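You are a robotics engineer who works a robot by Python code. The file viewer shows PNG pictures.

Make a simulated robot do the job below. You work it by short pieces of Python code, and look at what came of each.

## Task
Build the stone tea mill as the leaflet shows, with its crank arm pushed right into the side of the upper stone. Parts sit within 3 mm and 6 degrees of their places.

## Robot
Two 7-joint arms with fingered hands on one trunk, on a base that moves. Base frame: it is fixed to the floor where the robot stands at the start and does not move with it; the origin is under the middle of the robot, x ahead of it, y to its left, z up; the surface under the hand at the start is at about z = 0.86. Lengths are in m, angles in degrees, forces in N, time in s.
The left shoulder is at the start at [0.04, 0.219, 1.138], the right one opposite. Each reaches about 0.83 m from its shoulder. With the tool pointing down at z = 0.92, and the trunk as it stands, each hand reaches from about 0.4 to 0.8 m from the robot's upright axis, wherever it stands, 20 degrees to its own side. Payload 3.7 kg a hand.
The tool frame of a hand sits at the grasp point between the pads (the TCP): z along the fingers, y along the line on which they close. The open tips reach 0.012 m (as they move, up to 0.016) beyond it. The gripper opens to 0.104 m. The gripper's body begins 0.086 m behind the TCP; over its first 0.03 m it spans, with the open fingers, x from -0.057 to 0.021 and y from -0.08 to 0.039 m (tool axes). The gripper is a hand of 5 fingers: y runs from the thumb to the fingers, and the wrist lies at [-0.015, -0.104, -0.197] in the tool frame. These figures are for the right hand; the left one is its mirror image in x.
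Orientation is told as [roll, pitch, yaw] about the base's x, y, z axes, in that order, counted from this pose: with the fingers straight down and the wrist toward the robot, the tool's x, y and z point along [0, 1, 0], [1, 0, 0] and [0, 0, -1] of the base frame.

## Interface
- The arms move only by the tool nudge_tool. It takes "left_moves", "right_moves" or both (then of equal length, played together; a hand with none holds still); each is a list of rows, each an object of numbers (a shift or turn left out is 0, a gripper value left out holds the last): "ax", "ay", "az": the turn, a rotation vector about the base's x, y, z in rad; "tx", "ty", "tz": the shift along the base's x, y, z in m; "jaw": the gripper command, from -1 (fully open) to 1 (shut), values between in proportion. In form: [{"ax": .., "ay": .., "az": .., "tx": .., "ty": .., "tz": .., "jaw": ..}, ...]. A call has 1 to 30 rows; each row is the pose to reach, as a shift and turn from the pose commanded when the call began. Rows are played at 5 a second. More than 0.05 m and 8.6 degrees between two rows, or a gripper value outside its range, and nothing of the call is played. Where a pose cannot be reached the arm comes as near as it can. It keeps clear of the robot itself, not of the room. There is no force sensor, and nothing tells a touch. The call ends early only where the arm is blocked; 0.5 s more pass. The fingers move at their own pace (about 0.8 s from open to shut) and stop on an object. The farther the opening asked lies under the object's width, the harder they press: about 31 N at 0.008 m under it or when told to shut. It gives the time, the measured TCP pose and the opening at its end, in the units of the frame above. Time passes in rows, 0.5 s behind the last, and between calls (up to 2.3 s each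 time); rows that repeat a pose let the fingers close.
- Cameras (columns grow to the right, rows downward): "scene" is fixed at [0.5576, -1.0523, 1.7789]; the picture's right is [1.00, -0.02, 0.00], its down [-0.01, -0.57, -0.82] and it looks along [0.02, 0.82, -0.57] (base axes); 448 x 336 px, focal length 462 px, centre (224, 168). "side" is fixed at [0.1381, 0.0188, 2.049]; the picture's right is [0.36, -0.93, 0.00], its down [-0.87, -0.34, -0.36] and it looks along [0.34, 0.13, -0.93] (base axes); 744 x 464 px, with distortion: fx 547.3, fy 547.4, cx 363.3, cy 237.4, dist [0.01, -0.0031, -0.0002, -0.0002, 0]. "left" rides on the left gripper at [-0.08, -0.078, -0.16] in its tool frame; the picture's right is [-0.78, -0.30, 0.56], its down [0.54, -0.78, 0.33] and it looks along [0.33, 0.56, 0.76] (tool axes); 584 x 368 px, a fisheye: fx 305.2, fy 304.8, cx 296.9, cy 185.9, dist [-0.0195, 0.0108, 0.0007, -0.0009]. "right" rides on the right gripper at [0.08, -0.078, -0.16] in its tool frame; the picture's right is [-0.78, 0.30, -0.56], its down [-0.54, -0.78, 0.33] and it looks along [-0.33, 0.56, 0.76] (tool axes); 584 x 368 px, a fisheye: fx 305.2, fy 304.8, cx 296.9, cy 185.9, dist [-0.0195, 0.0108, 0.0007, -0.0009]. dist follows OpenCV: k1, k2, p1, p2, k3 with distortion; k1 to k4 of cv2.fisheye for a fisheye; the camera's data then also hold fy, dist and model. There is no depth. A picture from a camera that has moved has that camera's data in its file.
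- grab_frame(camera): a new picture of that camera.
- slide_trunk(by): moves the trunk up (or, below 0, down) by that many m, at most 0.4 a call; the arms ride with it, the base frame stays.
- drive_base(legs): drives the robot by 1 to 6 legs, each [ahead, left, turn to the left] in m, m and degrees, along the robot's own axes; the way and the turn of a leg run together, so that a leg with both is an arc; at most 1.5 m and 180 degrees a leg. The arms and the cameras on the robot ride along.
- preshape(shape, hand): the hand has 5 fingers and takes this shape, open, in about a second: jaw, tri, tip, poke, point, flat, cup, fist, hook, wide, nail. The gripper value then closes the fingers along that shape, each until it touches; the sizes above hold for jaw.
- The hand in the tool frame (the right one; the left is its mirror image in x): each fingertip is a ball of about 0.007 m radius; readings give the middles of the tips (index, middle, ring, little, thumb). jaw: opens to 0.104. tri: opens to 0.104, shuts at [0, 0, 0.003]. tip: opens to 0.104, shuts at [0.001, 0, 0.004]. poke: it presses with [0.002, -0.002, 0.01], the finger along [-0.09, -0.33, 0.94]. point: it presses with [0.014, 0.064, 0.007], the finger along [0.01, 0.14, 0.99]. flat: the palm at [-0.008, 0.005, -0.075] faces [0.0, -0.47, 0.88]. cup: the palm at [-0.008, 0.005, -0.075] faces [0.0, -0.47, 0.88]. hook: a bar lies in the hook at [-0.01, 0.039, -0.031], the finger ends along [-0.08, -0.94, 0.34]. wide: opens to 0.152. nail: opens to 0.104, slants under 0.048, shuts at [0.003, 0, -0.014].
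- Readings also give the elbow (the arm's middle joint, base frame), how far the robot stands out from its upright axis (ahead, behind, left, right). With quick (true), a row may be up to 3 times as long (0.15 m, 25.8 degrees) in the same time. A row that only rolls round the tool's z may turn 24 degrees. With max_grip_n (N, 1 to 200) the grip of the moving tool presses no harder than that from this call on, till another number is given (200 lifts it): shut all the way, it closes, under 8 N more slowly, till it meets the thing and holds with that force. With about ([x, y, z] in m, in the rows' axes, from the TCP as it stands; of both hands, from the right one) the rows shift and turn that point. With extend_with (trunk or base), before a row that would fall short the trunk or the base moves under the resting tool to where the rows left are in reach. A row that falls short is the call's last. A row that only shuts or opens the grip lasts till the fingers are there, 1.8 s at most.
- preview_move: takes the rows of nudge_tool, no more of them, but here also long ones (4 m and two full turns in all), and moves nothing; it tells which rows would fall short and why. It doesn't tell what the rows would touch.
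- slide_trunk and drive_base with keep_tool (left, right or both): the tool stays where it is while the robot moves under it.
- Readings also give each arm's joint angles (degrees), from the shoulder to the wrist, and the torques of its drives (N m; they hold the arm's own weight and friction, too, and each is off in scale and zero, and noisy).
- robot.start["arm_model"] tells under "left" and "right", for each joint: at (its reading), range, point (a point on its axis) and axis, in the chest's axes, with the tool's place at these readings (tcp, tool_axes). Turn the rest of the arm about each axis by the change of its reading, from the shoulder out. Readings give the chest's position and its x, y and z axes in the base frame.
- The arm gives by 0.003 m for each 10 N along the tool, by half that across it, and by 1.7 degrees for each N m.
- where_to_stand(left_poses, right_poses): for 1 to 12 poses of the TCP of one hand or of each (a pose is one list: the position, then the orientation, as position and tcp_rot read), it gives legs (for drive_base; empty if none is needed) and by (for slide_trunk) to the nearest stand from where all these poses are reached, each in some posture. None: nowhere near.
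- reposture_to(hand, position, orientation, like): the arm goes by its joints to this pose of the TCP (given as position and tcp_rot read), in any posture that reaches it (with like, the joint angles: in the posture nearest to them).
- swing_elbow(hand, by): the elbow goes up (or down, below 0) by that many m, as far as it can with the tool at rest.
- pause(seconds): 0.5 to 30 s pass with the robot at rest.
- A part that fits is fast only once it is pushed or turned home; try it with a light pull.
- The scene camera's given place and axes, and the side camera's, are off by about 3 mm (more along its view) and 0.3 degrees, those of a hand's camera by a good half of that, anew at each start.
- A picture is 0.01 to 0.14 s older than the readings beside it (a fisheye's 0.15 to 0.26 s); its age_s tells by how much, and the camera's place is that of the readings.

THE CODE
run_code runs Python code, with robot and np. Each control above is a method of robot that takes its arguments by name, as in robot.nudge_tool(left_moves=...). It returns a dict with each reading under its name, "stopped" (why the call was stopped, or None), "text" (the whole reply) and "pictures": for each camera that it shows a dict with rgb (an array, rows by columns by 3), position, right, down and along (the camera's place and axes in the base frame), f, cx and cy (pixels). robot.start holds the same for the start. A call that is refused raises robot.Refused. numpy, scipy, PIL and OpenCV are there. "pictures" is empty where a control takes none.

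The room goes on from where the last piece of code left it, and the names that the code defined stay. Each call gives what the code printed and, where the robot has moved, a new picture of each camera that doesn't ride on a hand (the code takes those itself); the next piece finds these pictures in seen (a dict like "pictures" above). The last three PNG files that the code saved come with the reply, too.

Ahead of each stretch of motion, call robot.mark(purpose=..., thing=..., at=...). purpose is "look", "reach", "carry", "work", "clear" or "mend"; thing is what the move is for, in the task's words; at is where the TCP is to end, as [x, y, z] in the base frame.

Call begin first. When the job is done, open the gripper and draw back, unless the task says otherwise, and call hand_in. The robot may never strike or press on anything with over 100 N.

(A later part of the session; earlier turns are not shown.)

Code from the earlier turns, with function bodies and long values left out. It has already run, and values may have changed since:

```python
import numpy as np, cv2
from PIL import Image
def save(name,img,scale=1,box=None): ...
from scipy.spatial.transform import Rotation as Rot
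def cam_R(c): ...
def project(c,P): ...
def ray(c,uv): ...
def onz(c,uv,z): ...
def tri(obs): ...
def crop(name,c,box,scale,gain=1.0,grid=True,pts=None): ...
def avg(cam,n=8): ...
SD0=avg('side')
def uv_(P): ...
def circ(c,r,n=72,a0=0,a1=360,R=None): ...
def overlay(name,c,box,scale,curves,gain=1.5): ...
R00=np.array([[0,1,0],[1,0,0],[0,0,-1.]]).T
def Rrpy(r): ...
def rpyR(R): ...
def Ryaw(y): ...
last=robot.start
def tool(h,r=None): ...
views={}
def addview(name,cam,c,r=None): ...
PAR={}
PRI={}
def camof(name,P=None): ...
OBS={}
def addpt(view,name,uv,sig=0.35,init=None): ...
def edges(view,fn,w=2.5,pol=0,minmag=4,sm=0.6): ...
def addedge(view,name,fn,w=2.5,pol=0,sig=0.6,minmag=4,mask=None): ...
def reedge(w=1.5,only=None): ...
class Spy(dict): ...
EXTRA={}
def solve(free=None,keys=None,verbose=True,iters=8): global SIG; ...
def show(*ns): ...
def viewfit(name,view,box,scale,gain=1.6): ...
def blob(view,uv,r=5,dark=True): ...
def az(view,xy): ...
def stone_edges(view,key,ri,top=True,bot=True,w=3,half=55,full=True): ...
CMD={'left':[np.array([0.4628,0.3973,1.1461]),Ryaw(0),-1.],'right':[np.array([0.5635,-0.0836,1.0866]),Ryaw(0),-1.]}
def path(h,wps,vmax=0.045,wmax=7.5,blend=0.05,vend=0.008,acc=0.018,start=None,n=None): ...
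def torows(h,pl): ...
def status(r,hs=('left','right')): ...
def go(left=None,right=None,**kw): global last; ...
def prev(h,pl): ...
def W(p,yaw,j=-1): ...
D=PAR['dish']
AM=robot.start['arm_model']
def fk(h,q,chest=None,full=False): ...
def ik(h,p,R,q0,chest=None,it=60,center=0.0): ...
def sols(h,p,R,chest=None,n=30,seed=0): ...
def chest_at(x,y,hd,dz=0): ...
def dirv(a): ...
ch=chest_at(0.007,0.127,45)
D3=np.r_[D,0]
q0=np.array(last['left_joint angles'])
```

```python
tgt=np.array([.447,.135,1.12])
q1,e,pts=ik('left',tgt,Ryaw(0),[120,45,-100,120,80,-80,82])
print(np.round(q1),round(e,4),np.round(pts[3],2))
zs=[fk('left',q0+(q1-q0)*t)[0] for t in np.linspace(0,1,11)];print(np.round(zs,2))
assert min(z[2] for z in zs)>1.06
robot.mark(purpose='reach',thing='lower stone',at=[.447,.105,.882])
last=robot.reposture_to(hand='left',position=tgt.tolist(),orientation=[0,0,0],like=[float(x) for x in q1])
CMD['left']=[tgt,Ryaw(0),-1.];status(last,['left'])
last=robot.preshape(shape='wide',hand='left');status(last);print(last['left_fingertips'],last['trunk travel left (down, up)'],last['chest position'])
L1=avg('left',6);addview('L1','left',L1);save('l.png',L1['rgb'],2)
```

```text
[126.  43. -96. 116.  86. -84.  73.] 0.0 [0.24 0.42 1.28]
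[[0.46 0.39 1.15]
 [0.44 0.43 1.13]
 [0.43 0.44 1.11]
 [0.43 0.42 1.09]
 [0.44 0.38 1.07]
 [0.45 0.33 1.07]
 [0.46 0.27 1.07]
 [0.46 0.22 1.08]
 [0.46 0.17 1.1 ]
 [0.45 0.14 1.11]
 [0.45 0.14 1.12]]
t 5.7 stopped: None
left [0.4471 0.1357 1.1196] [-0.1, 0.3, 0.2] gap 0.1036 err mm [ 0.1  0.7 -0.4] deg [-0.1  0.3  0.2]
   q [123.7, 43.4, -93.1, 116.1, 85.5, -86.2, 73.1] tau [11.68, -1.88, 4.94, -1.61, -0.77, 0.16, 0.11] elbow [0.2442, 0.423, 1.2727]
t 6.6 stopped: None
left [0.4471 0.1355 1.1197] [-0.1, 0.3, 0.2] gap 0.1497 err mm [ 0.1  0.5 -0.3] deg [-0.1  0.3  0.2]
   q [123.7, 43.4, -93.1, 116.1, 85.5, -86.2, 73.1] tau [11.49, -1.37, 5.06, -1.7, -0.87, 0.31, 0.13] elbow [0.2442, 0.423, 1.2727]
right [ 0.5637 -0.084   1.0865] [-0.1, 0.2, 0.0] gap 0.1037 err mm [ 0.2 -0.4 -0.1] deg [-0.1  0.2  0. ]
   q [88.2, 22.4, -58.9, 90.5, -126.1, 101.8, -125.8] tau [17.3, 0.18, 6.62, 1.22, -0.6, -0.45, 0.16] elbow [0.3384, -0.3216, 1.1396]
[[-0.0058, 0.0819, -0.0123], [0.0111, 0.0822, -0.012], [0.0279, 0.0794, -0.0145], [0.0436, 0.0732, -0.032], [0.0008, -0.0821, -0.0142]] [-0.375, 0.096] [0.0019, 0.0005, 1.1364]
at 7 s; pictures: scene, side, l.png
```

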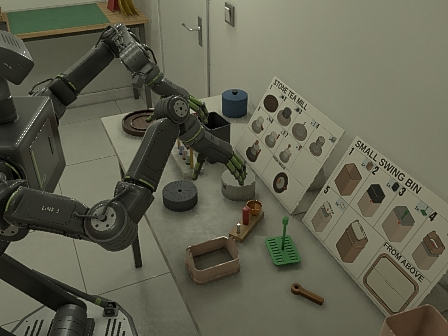

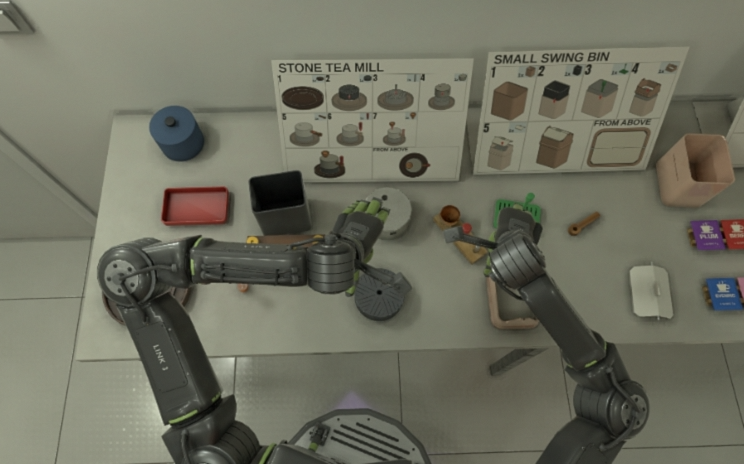

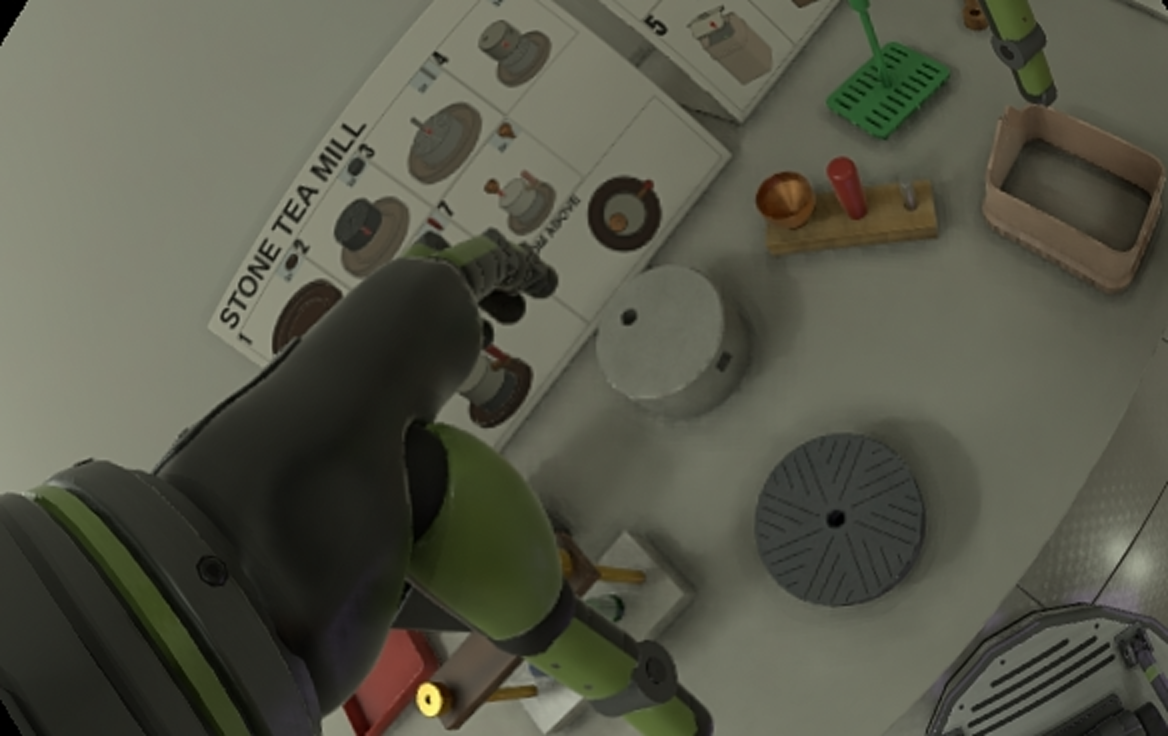

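```python
def autoblob(view,name,rad,sig=.3,extra=1.8):
    c=camof(view);uv=project(c,PAR[name][:3])[0];r=rad*c['f']/np.linalg.norm(PAR[name][:3]-c['position'])+extra
    b=blob(view,uv,r);print(view,name,np.round(uv,1),'d',np.round(b-uv,2));addpt(view,name,b,sig)
autoblob('L1','feed',.006);autoblob('L1','lowhole',.006);autoblob('L1','socket',.008,.5)
solve();stone_edges('L1','lowhole',0,bot=False,full=False);stone_edges('L1','us',1,bot=False)
solve();reedge();solve();show('lowhole','us','zt','c_left')
ls=PAR['lowhole'].copy()
g=np.array([ls[0],ls[1]-.006,.882])
pl=path('left',[(g+[0,0,.11],),(g,)])
prev('left',pl)
```

```text
L1 feed [314.  159.1] d [ 0.09 -0.89]
L1 lowhole [417.4 259.2] d [ 0.13 -0.12]
L1 socket [361.2 180.7] d [ 0.96 -0.36]
  res ('L0', 'lowhole_topnear') 15 0.6
  res ('R0', 'us_topnear') 24 0.61
  res ('L0', 'lowhole_topnear') 15 0.57
  res ('R0', 'us_topnear') 24 0.6
  res ('L1', 'us_topfar') 22 0.66
  res ('L0', 'lowhole_topnear') 16 0.63
  res ('R0', 'us_topnear') 23 0.63
lowhole [0.4475 0.1023 0.8995] +- [1.64 1.46 1.99]
us [0.6328 0.1534 0.9145] +- [1.8  1.53 2.04]
zt [0.8592] +- [2.06]
c_left [-0.0026  0.0024 -0.0007 -0.0003  0.0001  0.0004] +- [2.35 2.18 1.97 1.41 1.43 1.79]
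every row is in reach
left fingertips at the last pose, as now bent (base frame): [[0.529, 0.09, 0.895], [0.529, 0.107, 0.894], [0.527, 0.124, 0.896], [0.52, 0.14, 0.914], [0.364, 0.097, 0.896]]
at 7 s; pictures: scene, side
```

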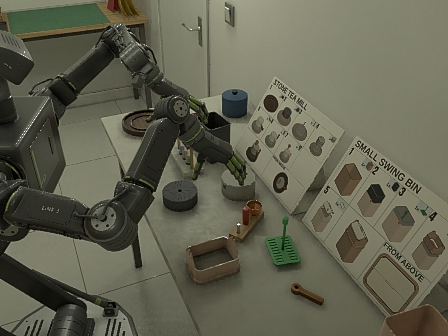

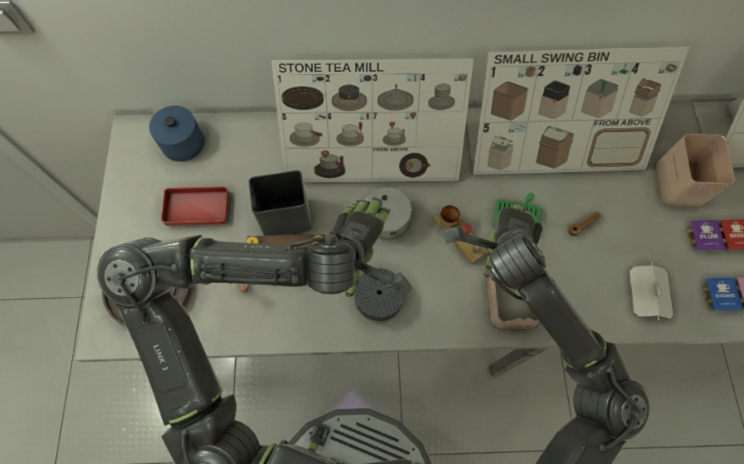

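```python
go(left=pl)
L2=avg('left',6);addview('L2','left',L2);save('l.png',L2['rgb'],2)
R2=avg('right',6);addview('R2','right',R2)
crop('r.png',R2,(0,150,200,368),4,1.7)
crop('s.png',avg('scene',4),(130,120,250,230),8,1.6)
```

```text
t 8.8 stopped: None
left [0.4474 0.0973 0.8817] [-0.1, 0.3, 0.1] gap 0.1511 err mm [-0.1  1.  -0.3] deg [-0.1  0.3  0.1]
   q [97.7, 35.8, -111.0, 123.5, 47.6, -74.6, 98.5] tau [13.25, 0.75, 5.44, 0.59, -0.76, -0.12, 0.09] elbow [0.306, 0.3889, 1.1673]
at 9 s; pictures: scene, side, l.png, r.png, s.png
```

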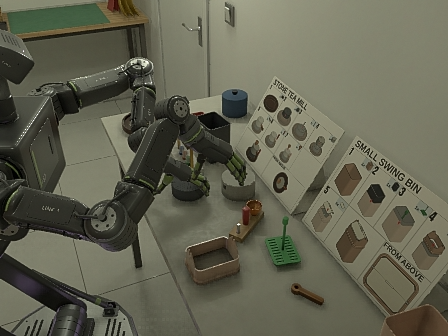

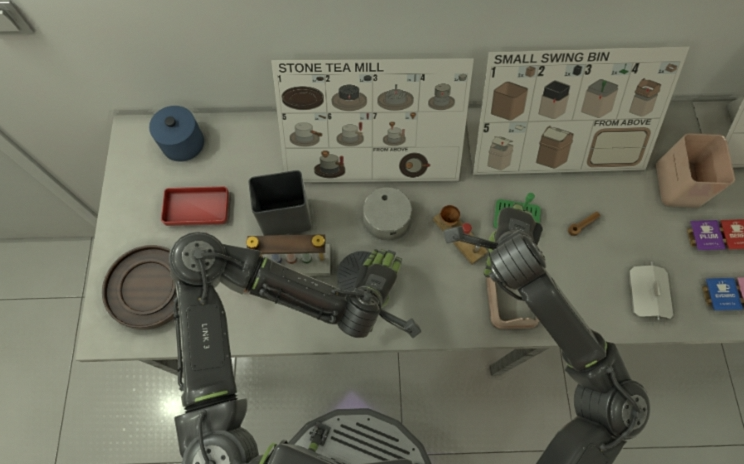

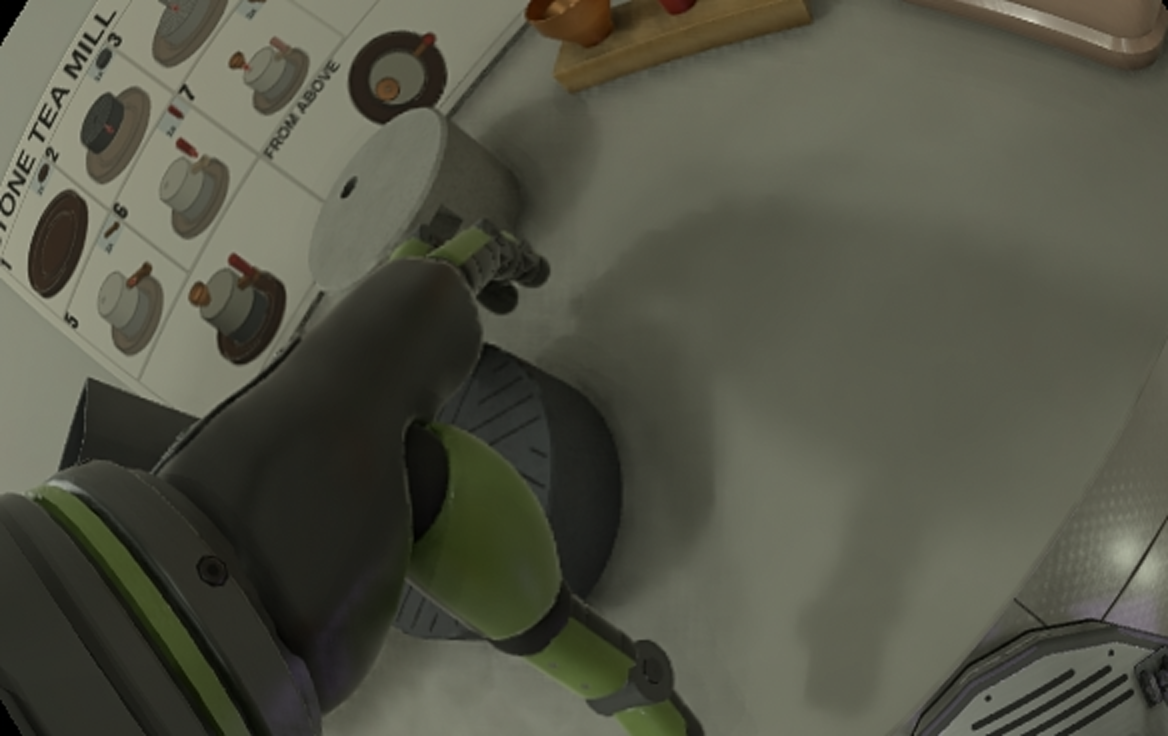

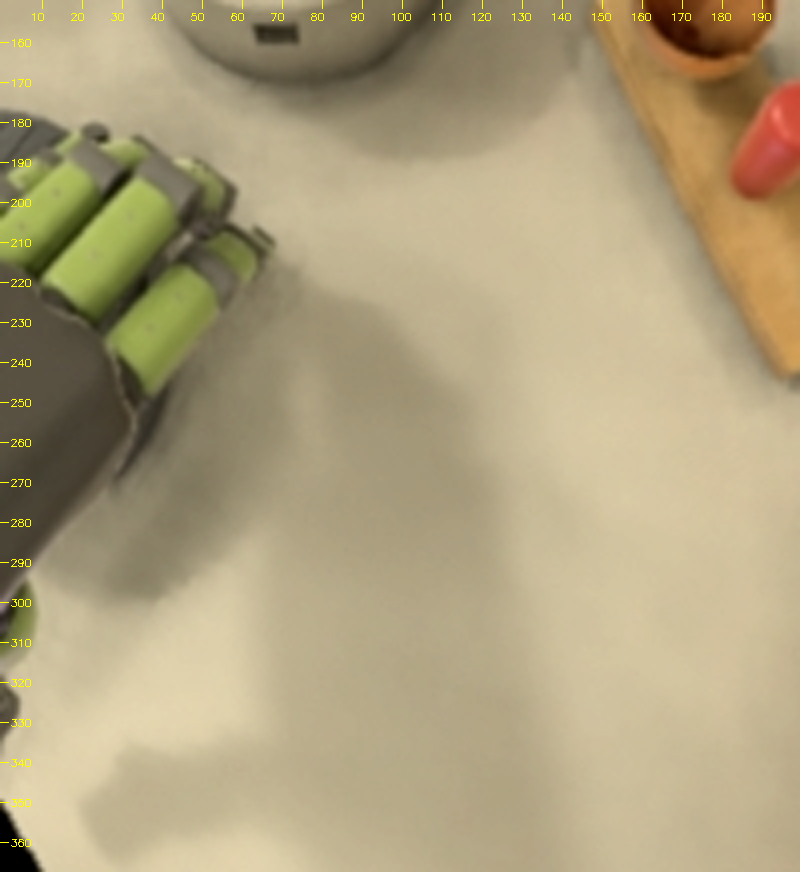

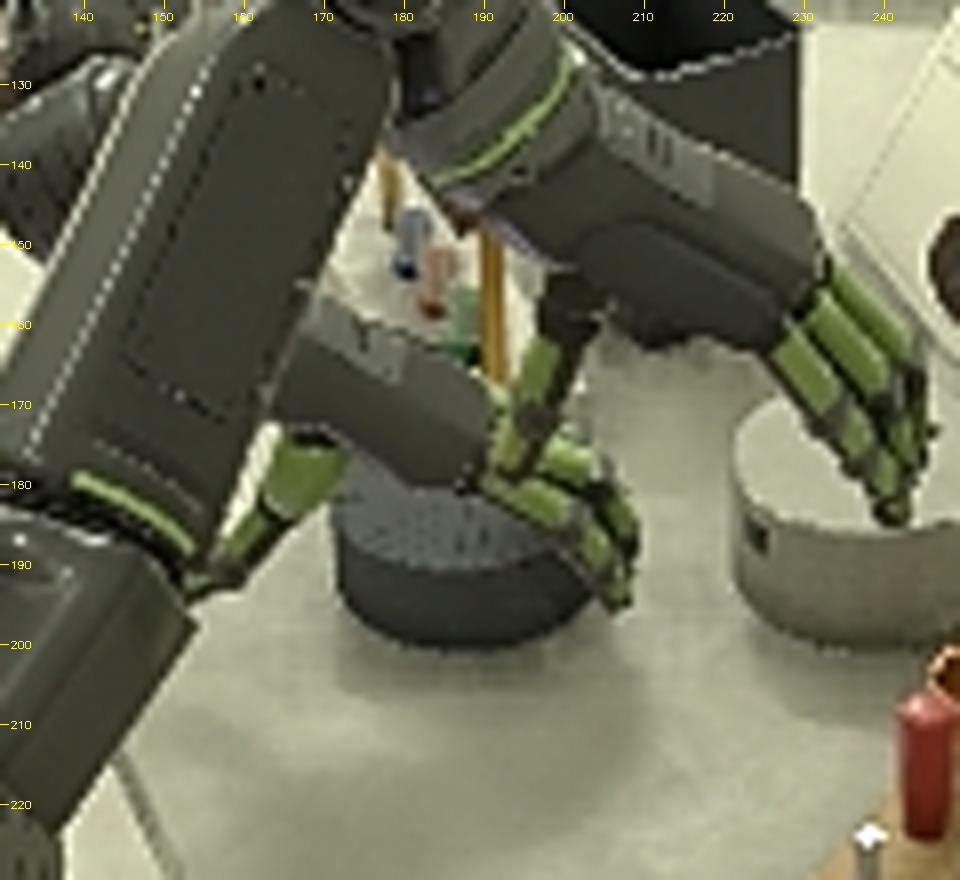

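```python
SD2=avg('side',6);SC2=avg('scene',6);addview('SD2','side',SD2);addview('SC2','scene',SC2)
d=np.abs(SD2['rgb'].astype(int)-SD0['rgb'].astype(int)).max(2)
save('d.png',np.clip(d*5,0,255).astype(np.uint8),2)
PAR['ls2']=np.array([.466,.152,.8995])
PAR['ls2'][:2]=onz(camof('SC2'),[(187.3,179.8)],.8995)[0][:2];print(PAR['ls2'])
cur=[circ(PAR['ls2'],.055),circ(PAR['ls2']-[0,0,.04],.055)]
a=overlay(None,camof('SD2'),(300,220,420,340),6,cur);b=overlay(None,camof('L2'),(180,150,360,330),4,cur)
Image.fromarray(np.hstack([a,b])).save('a.png')
```

```text
[0.4693 0.1593 0.8995]
at 9 s; pictures: d.png, a.png
```

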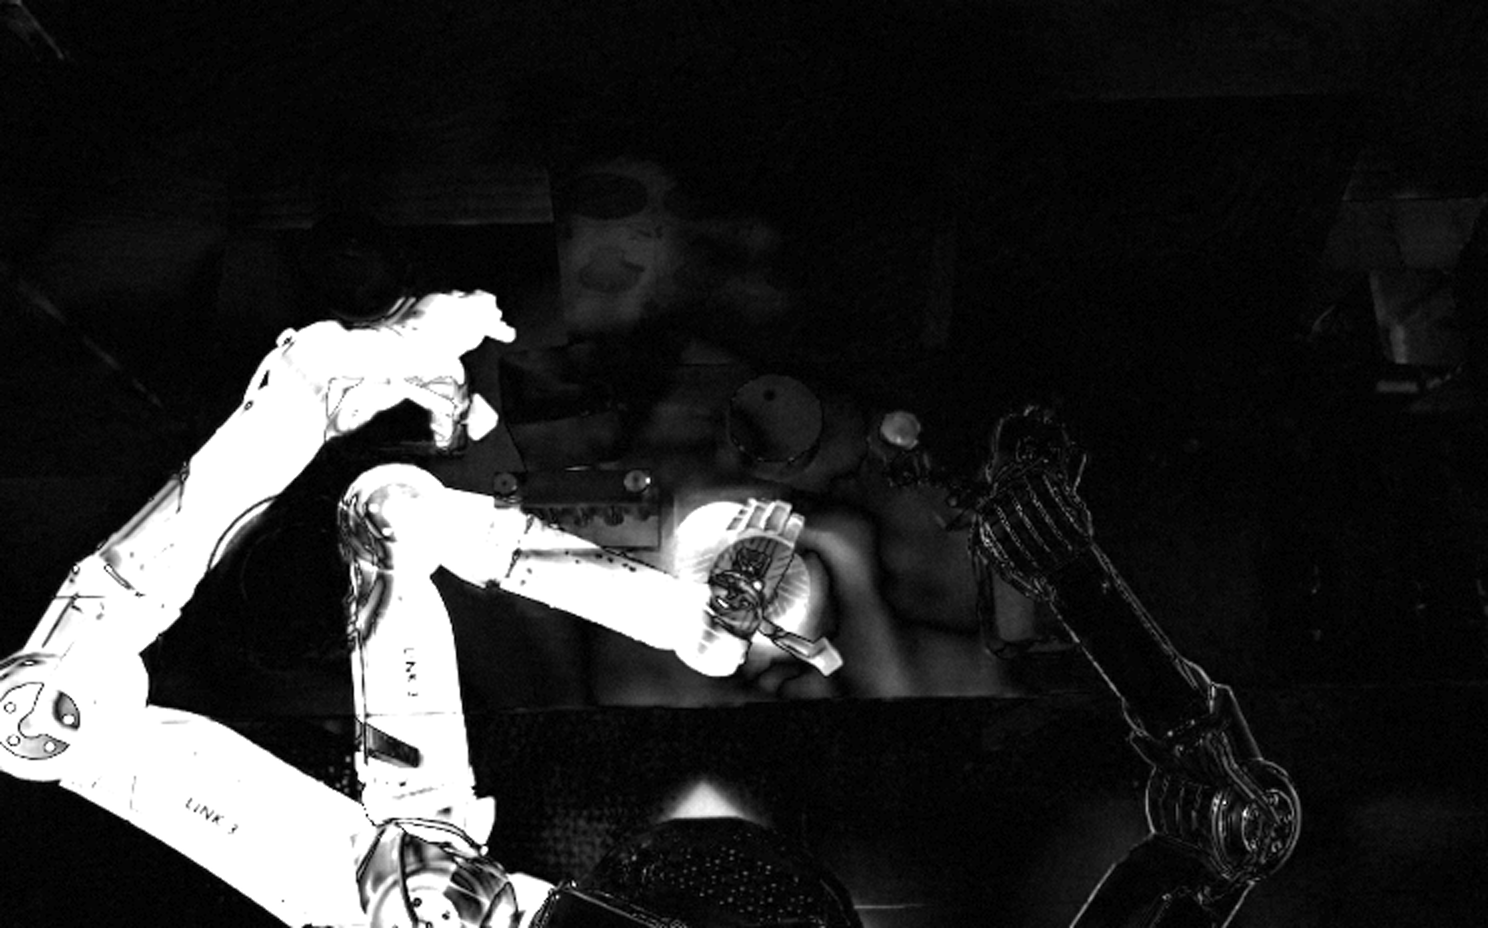

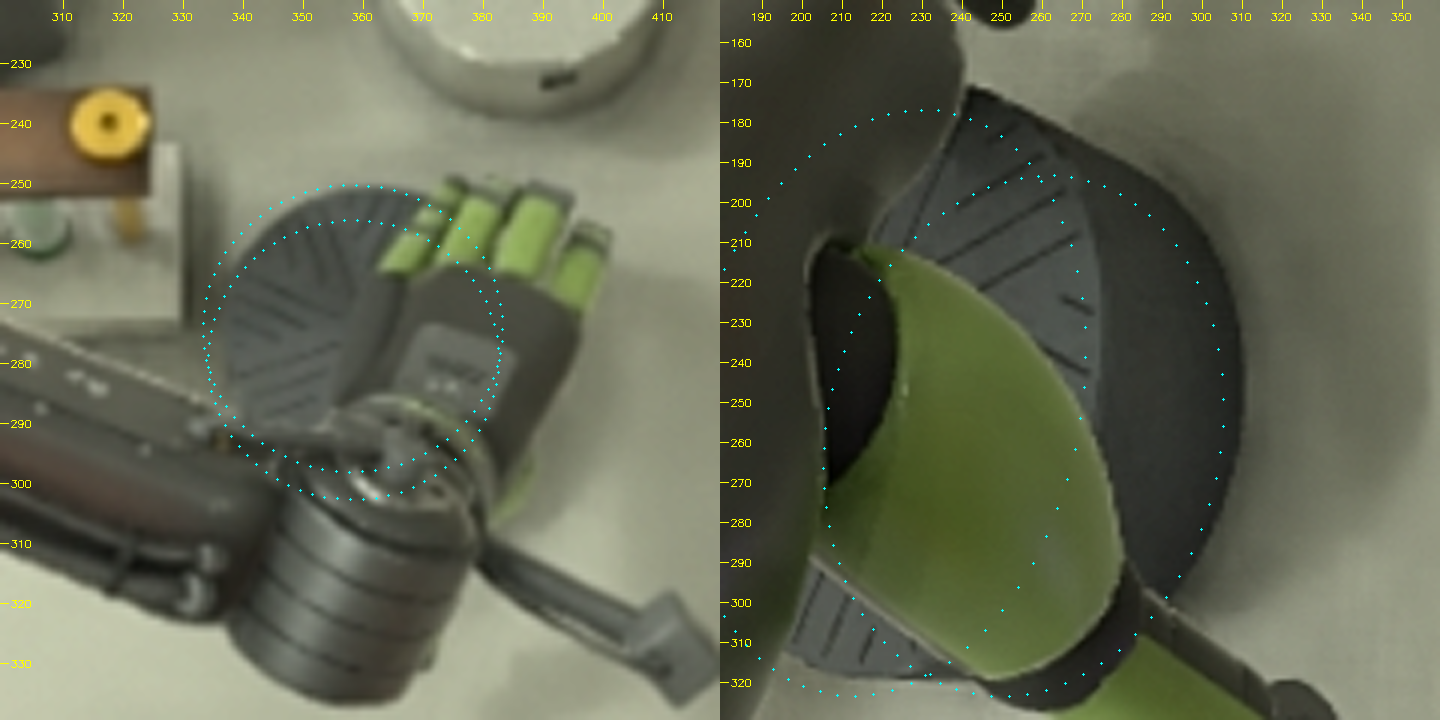

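```python
PAR['ls2']=np.array([.4715,.155,.8995])
EXTRA['ls2z']=lambda P:np.array([(P['ls2'][2]-P['lowhole'][2])/.0002])
addedge('SD2','ls2_top',lambda P:circ(P['ls2'],P['rs'][0],24,10,130),3)
addedge('L2','ls2_bot',lambda P:circ([*P['ls2'][:2],P['zt'][0]+.001],P['rs'][0],30,195,285),4)
addedge('L2','ls2_top',lambda P:circ(P['ls2'],P['rs'][0]-.001,16,255,295),3,sig=1.2)
addedge('SC2','ls2_bot',lambda P:circ([*P['ls2'][:2],P['zt'][0]+.001],P['rs'][0],20,215,315),2.5)
autoblob('L2','feed',.006);autoblob('SD2','feed',.005)
solve();reedge();solve();show('ls2','lowhole','zt','c_left')
viewfit('a.png','L2',(140,40,360,330),3)
ls=PAR['ls2'].copy();print('timer corners',onz(camof('SD2'),[(329,273),(329,243)],.872),onz(camof('SD2'),[(324,252),(324,234)],.985))
```

```text
L2 feed [174.9  93.3] d [-0.95  0.22]
SD2 feed [384.2 197.3] d [-0.05 -0.05]
  res ('L0', 'lowhole') 2 [0.62 0.38]
  res ('L0', 'lowhole_topnear') 16 0.72
  res ('R0', 'us_topnear') 23 0.63
  res ('L0', 'lowhole') 2 [0.63 0.37]
  res ('L0', 'lowhole_topnear') 15 0.62
  res ('R0', 'us_topnear') 23 0.59
ls2 [0.4708 0.1529 0.9005] +- [1.6  1.48 1.75]
lowhole [0.4473 0.1024 0.9005] +- [1.59 1.42 1.74]
zt [0.8598] +- [1.82]
c_left [-0.0025  0.0022 -0.0004 -0.0001  0.      0.0004] +- [2.2  1.88 1.57 1.38 1.39 1.76]
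timer corners [[0.4555 0.2252 0.872 ]
 [0.5223 0.2527 0.872 ]] [[0.4633 0.2323 0.985 ]
 [0.5002 0.2477 0.985 ]]
at 9 s; pictures: a.png
```

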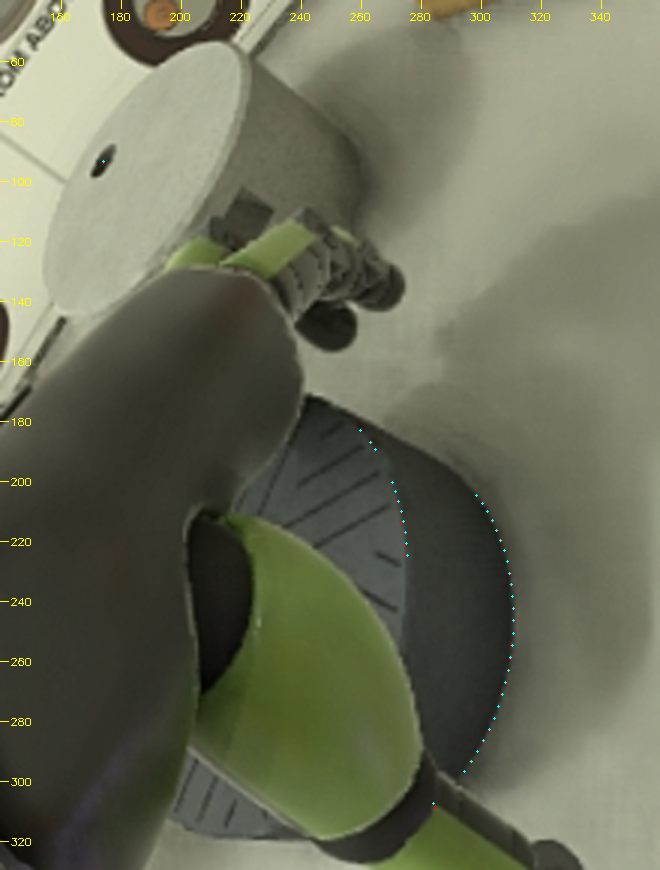

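```python
g=np.array([ls[0],ls[1]-.0065,.883])
robot.mark(purpose='reach',thing='lower stone',at=g.tolist())
p0=CMD['left'][0]
pl=path('left',[(p0+[.02,.012,.002],),(g,)],vmax=.02,blend=.02)
go(left=pl)
L3=avg('left',4);addview('L3','left',L3)
uv=project(camof('L3'),PAR['ls2'])[0];b=blob('L3',uv,12);print(uv,b)
save('l.png',L3['rgb'],2)
if np.linalg.norm(b-uv)<6:
    go(left=[(g,Ryaw(0),1.)]*2)
    print(last['left_fingertips'])
    L4=avg('left',4);addview('L4','left',L4);save('l2.png',L4['rgb'],2)
    crop('s.png',avg('scene',4),(130,120,250,230),8,1.6)
```

```text
t 10.1 stopped: None
left [0.4718 0.1472 0.8844] [-0.1, 0.3, 0.2] gap 0.1511 err mm [1.  0.8 1.4] deg [-0.1  0.3  0.2]
   q [98.2, 44.6, -111.5, 121.3, 48.0, -68.5, 89.3] tau [13.03, 0.1, 5.24, 0.34, -0.9, -0.01, 0.1] elbow [0.2752, 0.428, 1.1655]
[279.577  240.9466] [278.6742 242.2222]
t 12.4 stopped: None
left [0.4704 0.1465 0.885 ] [-0.2, -0.1, 0.0] gap 0.1075 err mm [-0.4  0.1  2. ] deg [-0.2 -0.1 -0. ]
   q [98.4, 44.7, -111.4, 121.4, 47.9, -68.6, 89.4] tau [10.11, 0.23, 3.87, 0.86, -0.3, 0.03, 0.09] elbow [0.2768, 0.4287, 1.1692]
[[-0.0072, 0.0625, 0.0007], [0.0111, 0.0572, 0.0034], [0.0281, 0.0529, 0.0003], [0.0437, 0.0522, -0.0169], [-0.0001, -0.0607, -0.0007]]
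at 12 s; pictures: scene, side, l.png, l2.png, s.png
```

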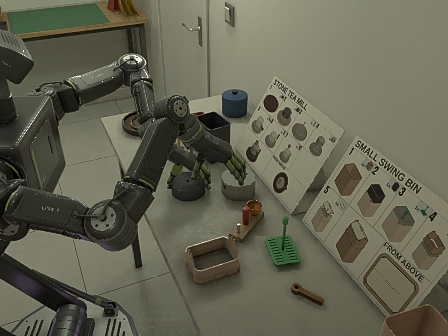

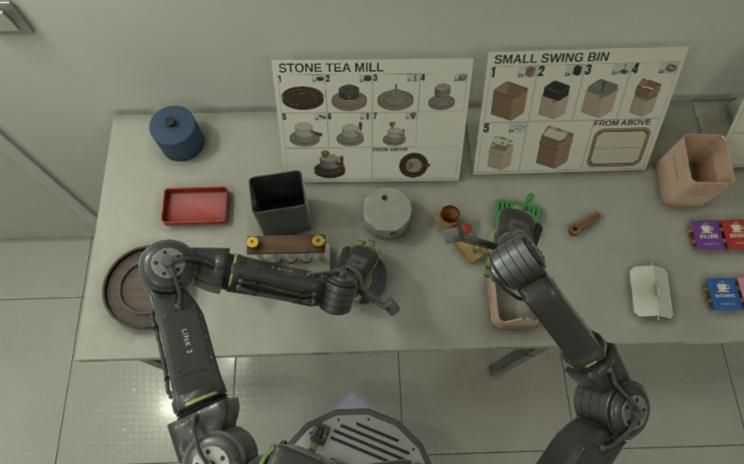

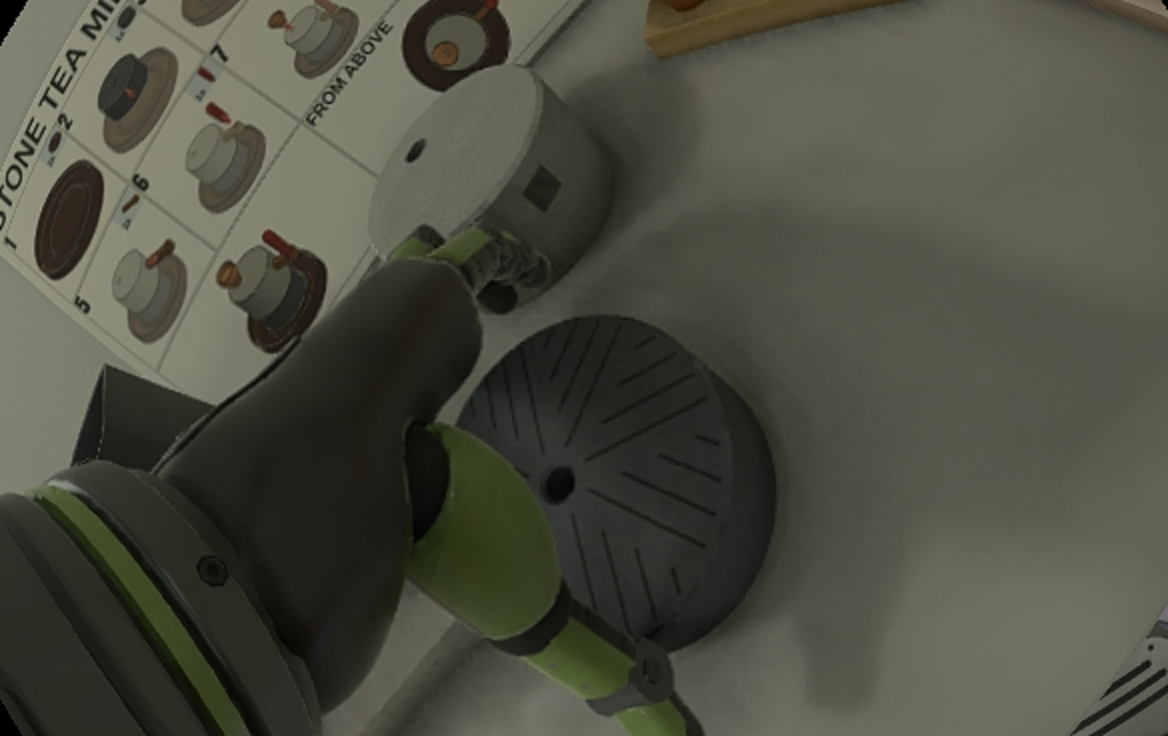

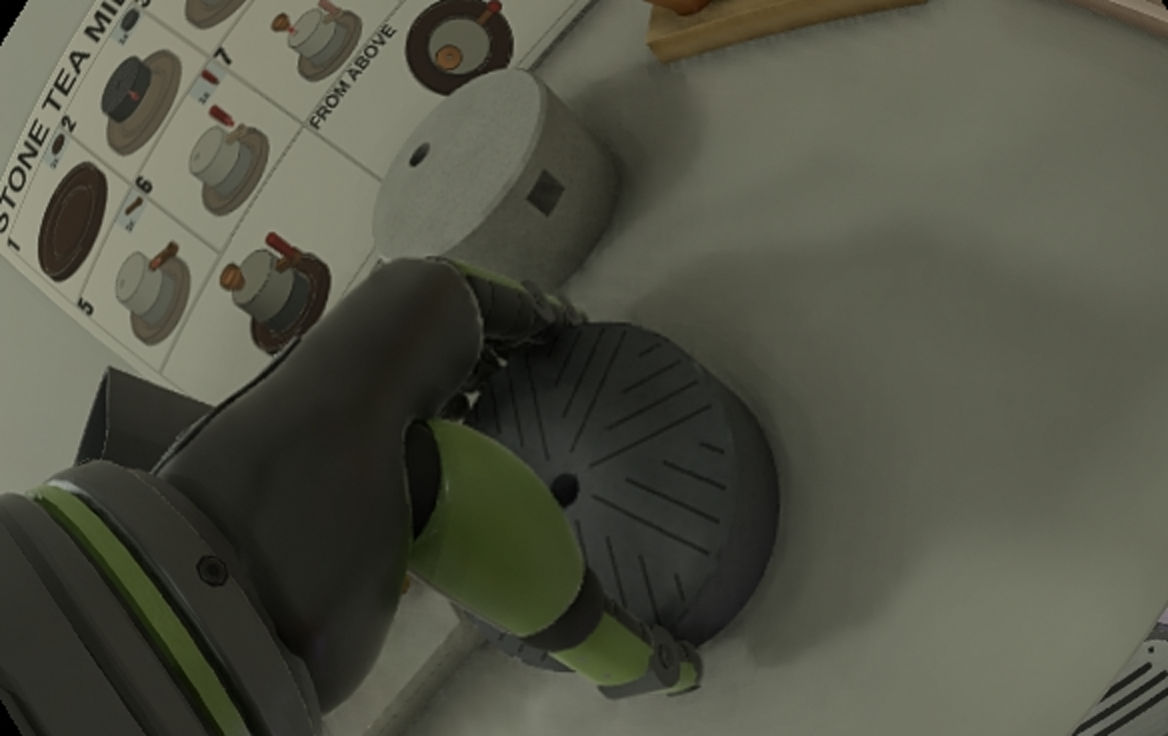

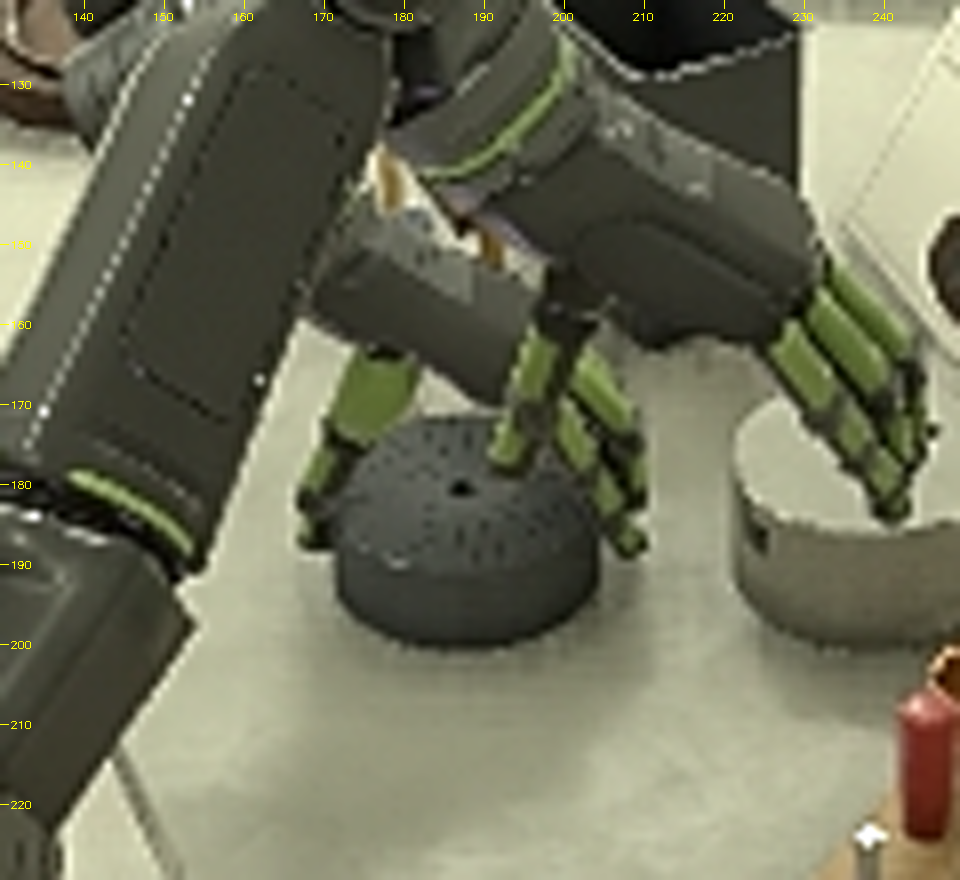

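```python
robot.mark(purpose='carry',thing='lower stone',at=[float(D[0]),float(D[1]),.892])
go(left=path('left',[(g+[0,0,.035],)],vmax=.015,acc=.007))
print(last['left_fingertips'])
L5=avg('left',6);addview('L5','left',L5)
a=crop(None,L4,(200,140,420,360),3,2.0);b=crop(None,L5,(200,140,420,360),3,2.0)
Image.fromarray(np.hstack([a,b])).save('a.png')
crop('s.png',avg('scene',4),(130,120,250,230),8,1.6)
```

```text
t 13.7 stopped: None
left [0.4712 0.1465 0.9184] [-0.3, 0.3, 0.3] gap 0.0961 err mm [0.4 0.1 0.4] deg [-0.3  0.3  0.3]
   q [103.3, 45.4, -109.9, 122.6, 54.3, -70.2, 86.9] tau [16.59, -0.23, 8.58, -0.13, -1.97, 0.28, 0.12] elbow [0.2707, 0.4311, 1.1881]
[[-0.0074, 0.0617, 0.0009], [0.0114, 0.0592, 0.0043], [0.0275, 0.0566, 0.0012], [0.0428, 0.0524, -0.0173], [-0.0005, -0.0571, 0.0004]]
at 14 s; pictures: scene, side, a.png, s.png
```

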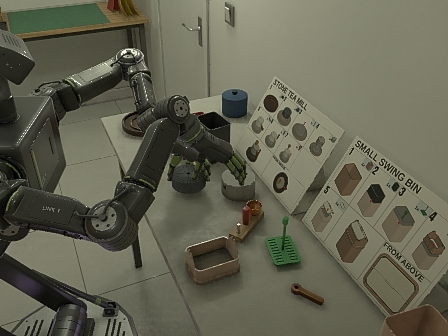

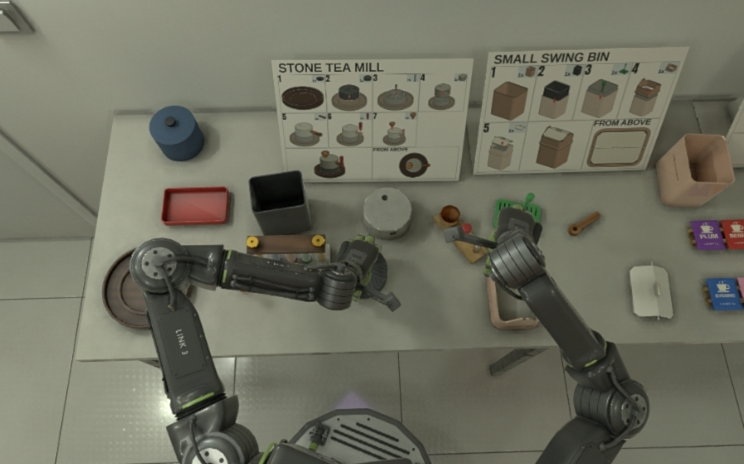

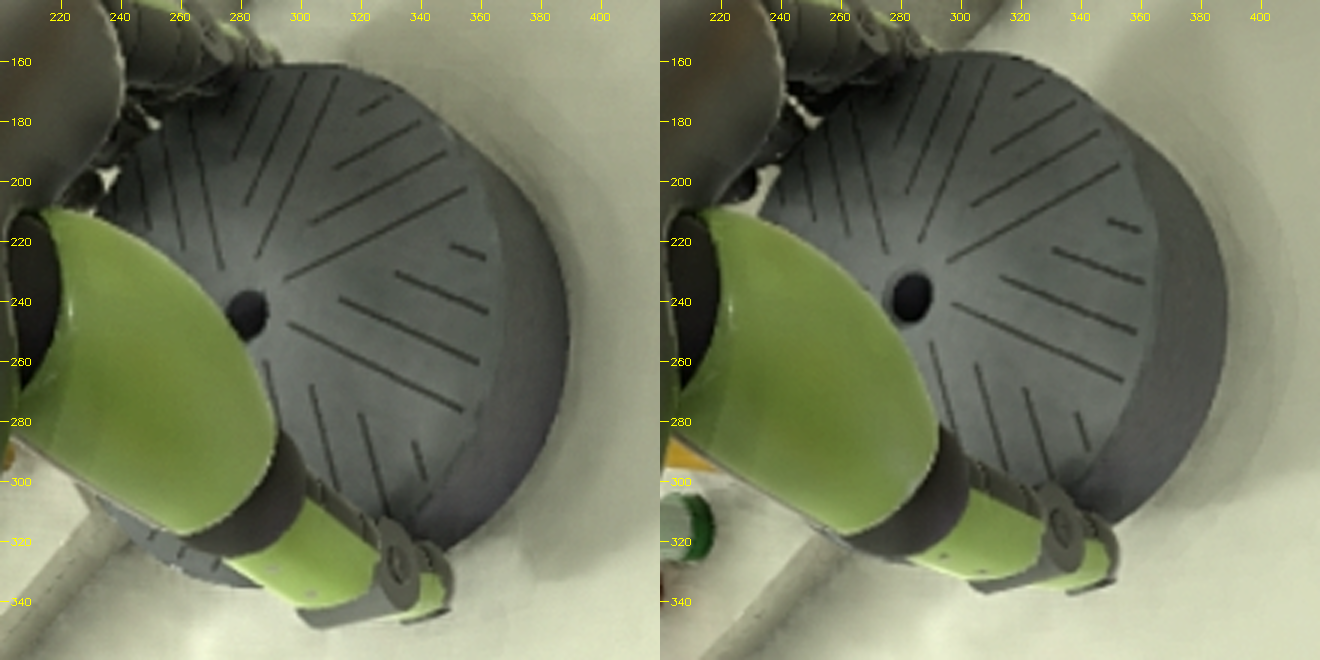

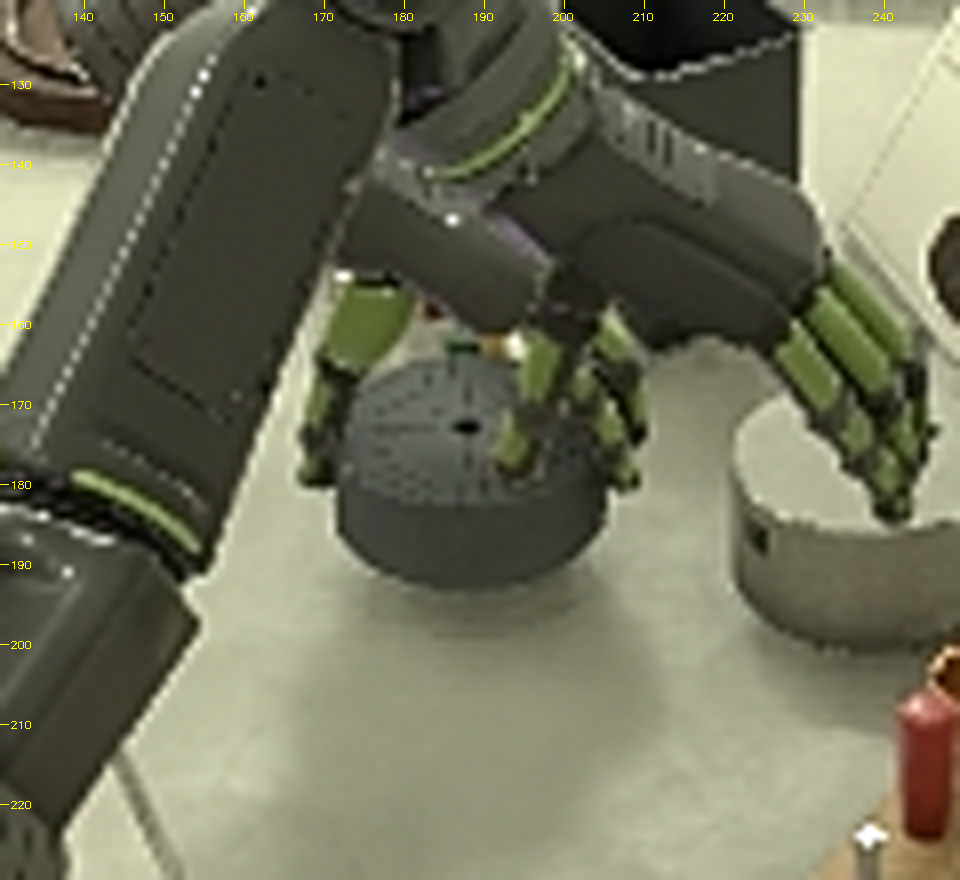

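```python
def mount(h):
    ps=[];Rs=[]
    for n,v in views.items():
        if v['cam']==h and 'v_'+n in PAR:
            p,R=tool(h,v['rd']);ps.append(R.T@(np.array(v['c']['position'])-p));Rs.append(cam_R(v['c'])@R)
    return np.mean(ps,0),Rot.from_matrix(np.array(Rs).transpose(0,2,1)).mean().as_matrix().T,np.std(ps,0)
MNT={h:mount(h) for h in('left','right')};print(MNT)
# hand frame H: like base axes when the tool is at rpy 0 (x = tool y, y = tool x, z = -tool z)
def addhand(name,h,c):
    c=dict(c);c['position']=R00@MNT[h][0];c['right'],c['down'],c['along']=MNT[h][1]@R00.T
    views[name]=dict(cam=h,c=c,rd=None)
def tiltR(t): return Rot.from_rotvec([t[0],t[1],0]).as_matrix()
def cyl(P,key,dz,r,n,a0,a1):
    R=tiltR(P[key][3:5]);return circ(P[key][:3]+R@[0,0,dz],r,n,a0,a1,R)
def fit_inhand_low(view,key,init):
    PAR[key]=np.array(init,float);PRI[key]=(np.array(init,float),[.01,.01,.01,.1,.1])
    uv=blob(view,project(camof(view),PAR[key][:3])[0],13);addpt(view,key,uv,.5)
    fr=lambda n:n==key
    ks=lambda:[k for k in OBS if k[0]==view]
    solve(fr,ks(),0)
    for w in (5,3,1.5):
        addedge(view,key+'_far',lambda P:cyl(P,key,0,P['rs'][0],24,-62,-15),w)
        addedge(view,key+'_near',lambda P:cyl(P,key,0,P['rs'][0]-.0005,24,205,285),w,sig=1,minmag=1.5)
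        addedge(view,key+'_bot',lambda P:cyl(P,key,-.0395,P['rs'][0],30,190,280),w)
        solve(fr,ks(),0)
    show(key);print('tilt deg',np.degrees(PAR[key][3:]))
addpt('L3','ls2',b:=blob('L3',(279,242),12),.5);autoblob('L3','feed',.006);autoblob('L3','socket',.009,.6);autoblob('L5','feed',.006);autoblob('L5','socket',.009,.6)
solve()
addhand('H5','left',L5);fit_inhand_low('H5','lsH5',[.003,.006,.016,0,0])
viewfit('a.png','H5',(200,140,420,360),4,2)
# dish
D=PAR['dish']
overlay('b.png',camof('SD0'),(95,235,200,340),10,[circ([*D,.868],.057),circ([*D,.873],.061),circ([*D,.879],.095)])
```

```text
{'left': (array([-0.0809, -0.0781, -0.16  ]), array([[-0.7762, -0.2956,  0.5569],
       [ 0.5347, -0.7766,  0.3332],
       [ 0.334 ,  0.5564,  0.7608]]), array([0.0009, 0.0008, 0.0008])), 'right': (array([ 0.0797, -0.0771, -0.1603]), array([[-0.7748,  0.2973, -0.5579],
       [-0.5362, -0.7765,  0.3308],
       [-0.3349,  0.5555,  0.7611]]), array([0.0003, 0.    , 0.001 ]))}
L3 feed [207.6  73.9] d [-0.11  1.16]
L3 socket [271.3  92.4] d [-0.69  1.79]
L5 feed [231.4  91.3] d [0.22 1.32]
L5 socket [295.4 113.2] d [-0.36  1.63]
  res ('L0', 'lowhole') 2 [0.68 0.39]
  res ('L0', 'lowhole_topnear') 15 0.62
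  res ('R0', 'us_topnear') 23 0.6
lsH5 [ 0.0029  0.0057  0.0116 -0.019   0.0113] +- [0.23 0.13 0.45 5.47 6.61]
tilt deg [-1.0859  0.6461]
at 14 s; pictures: a.png, b.png
```

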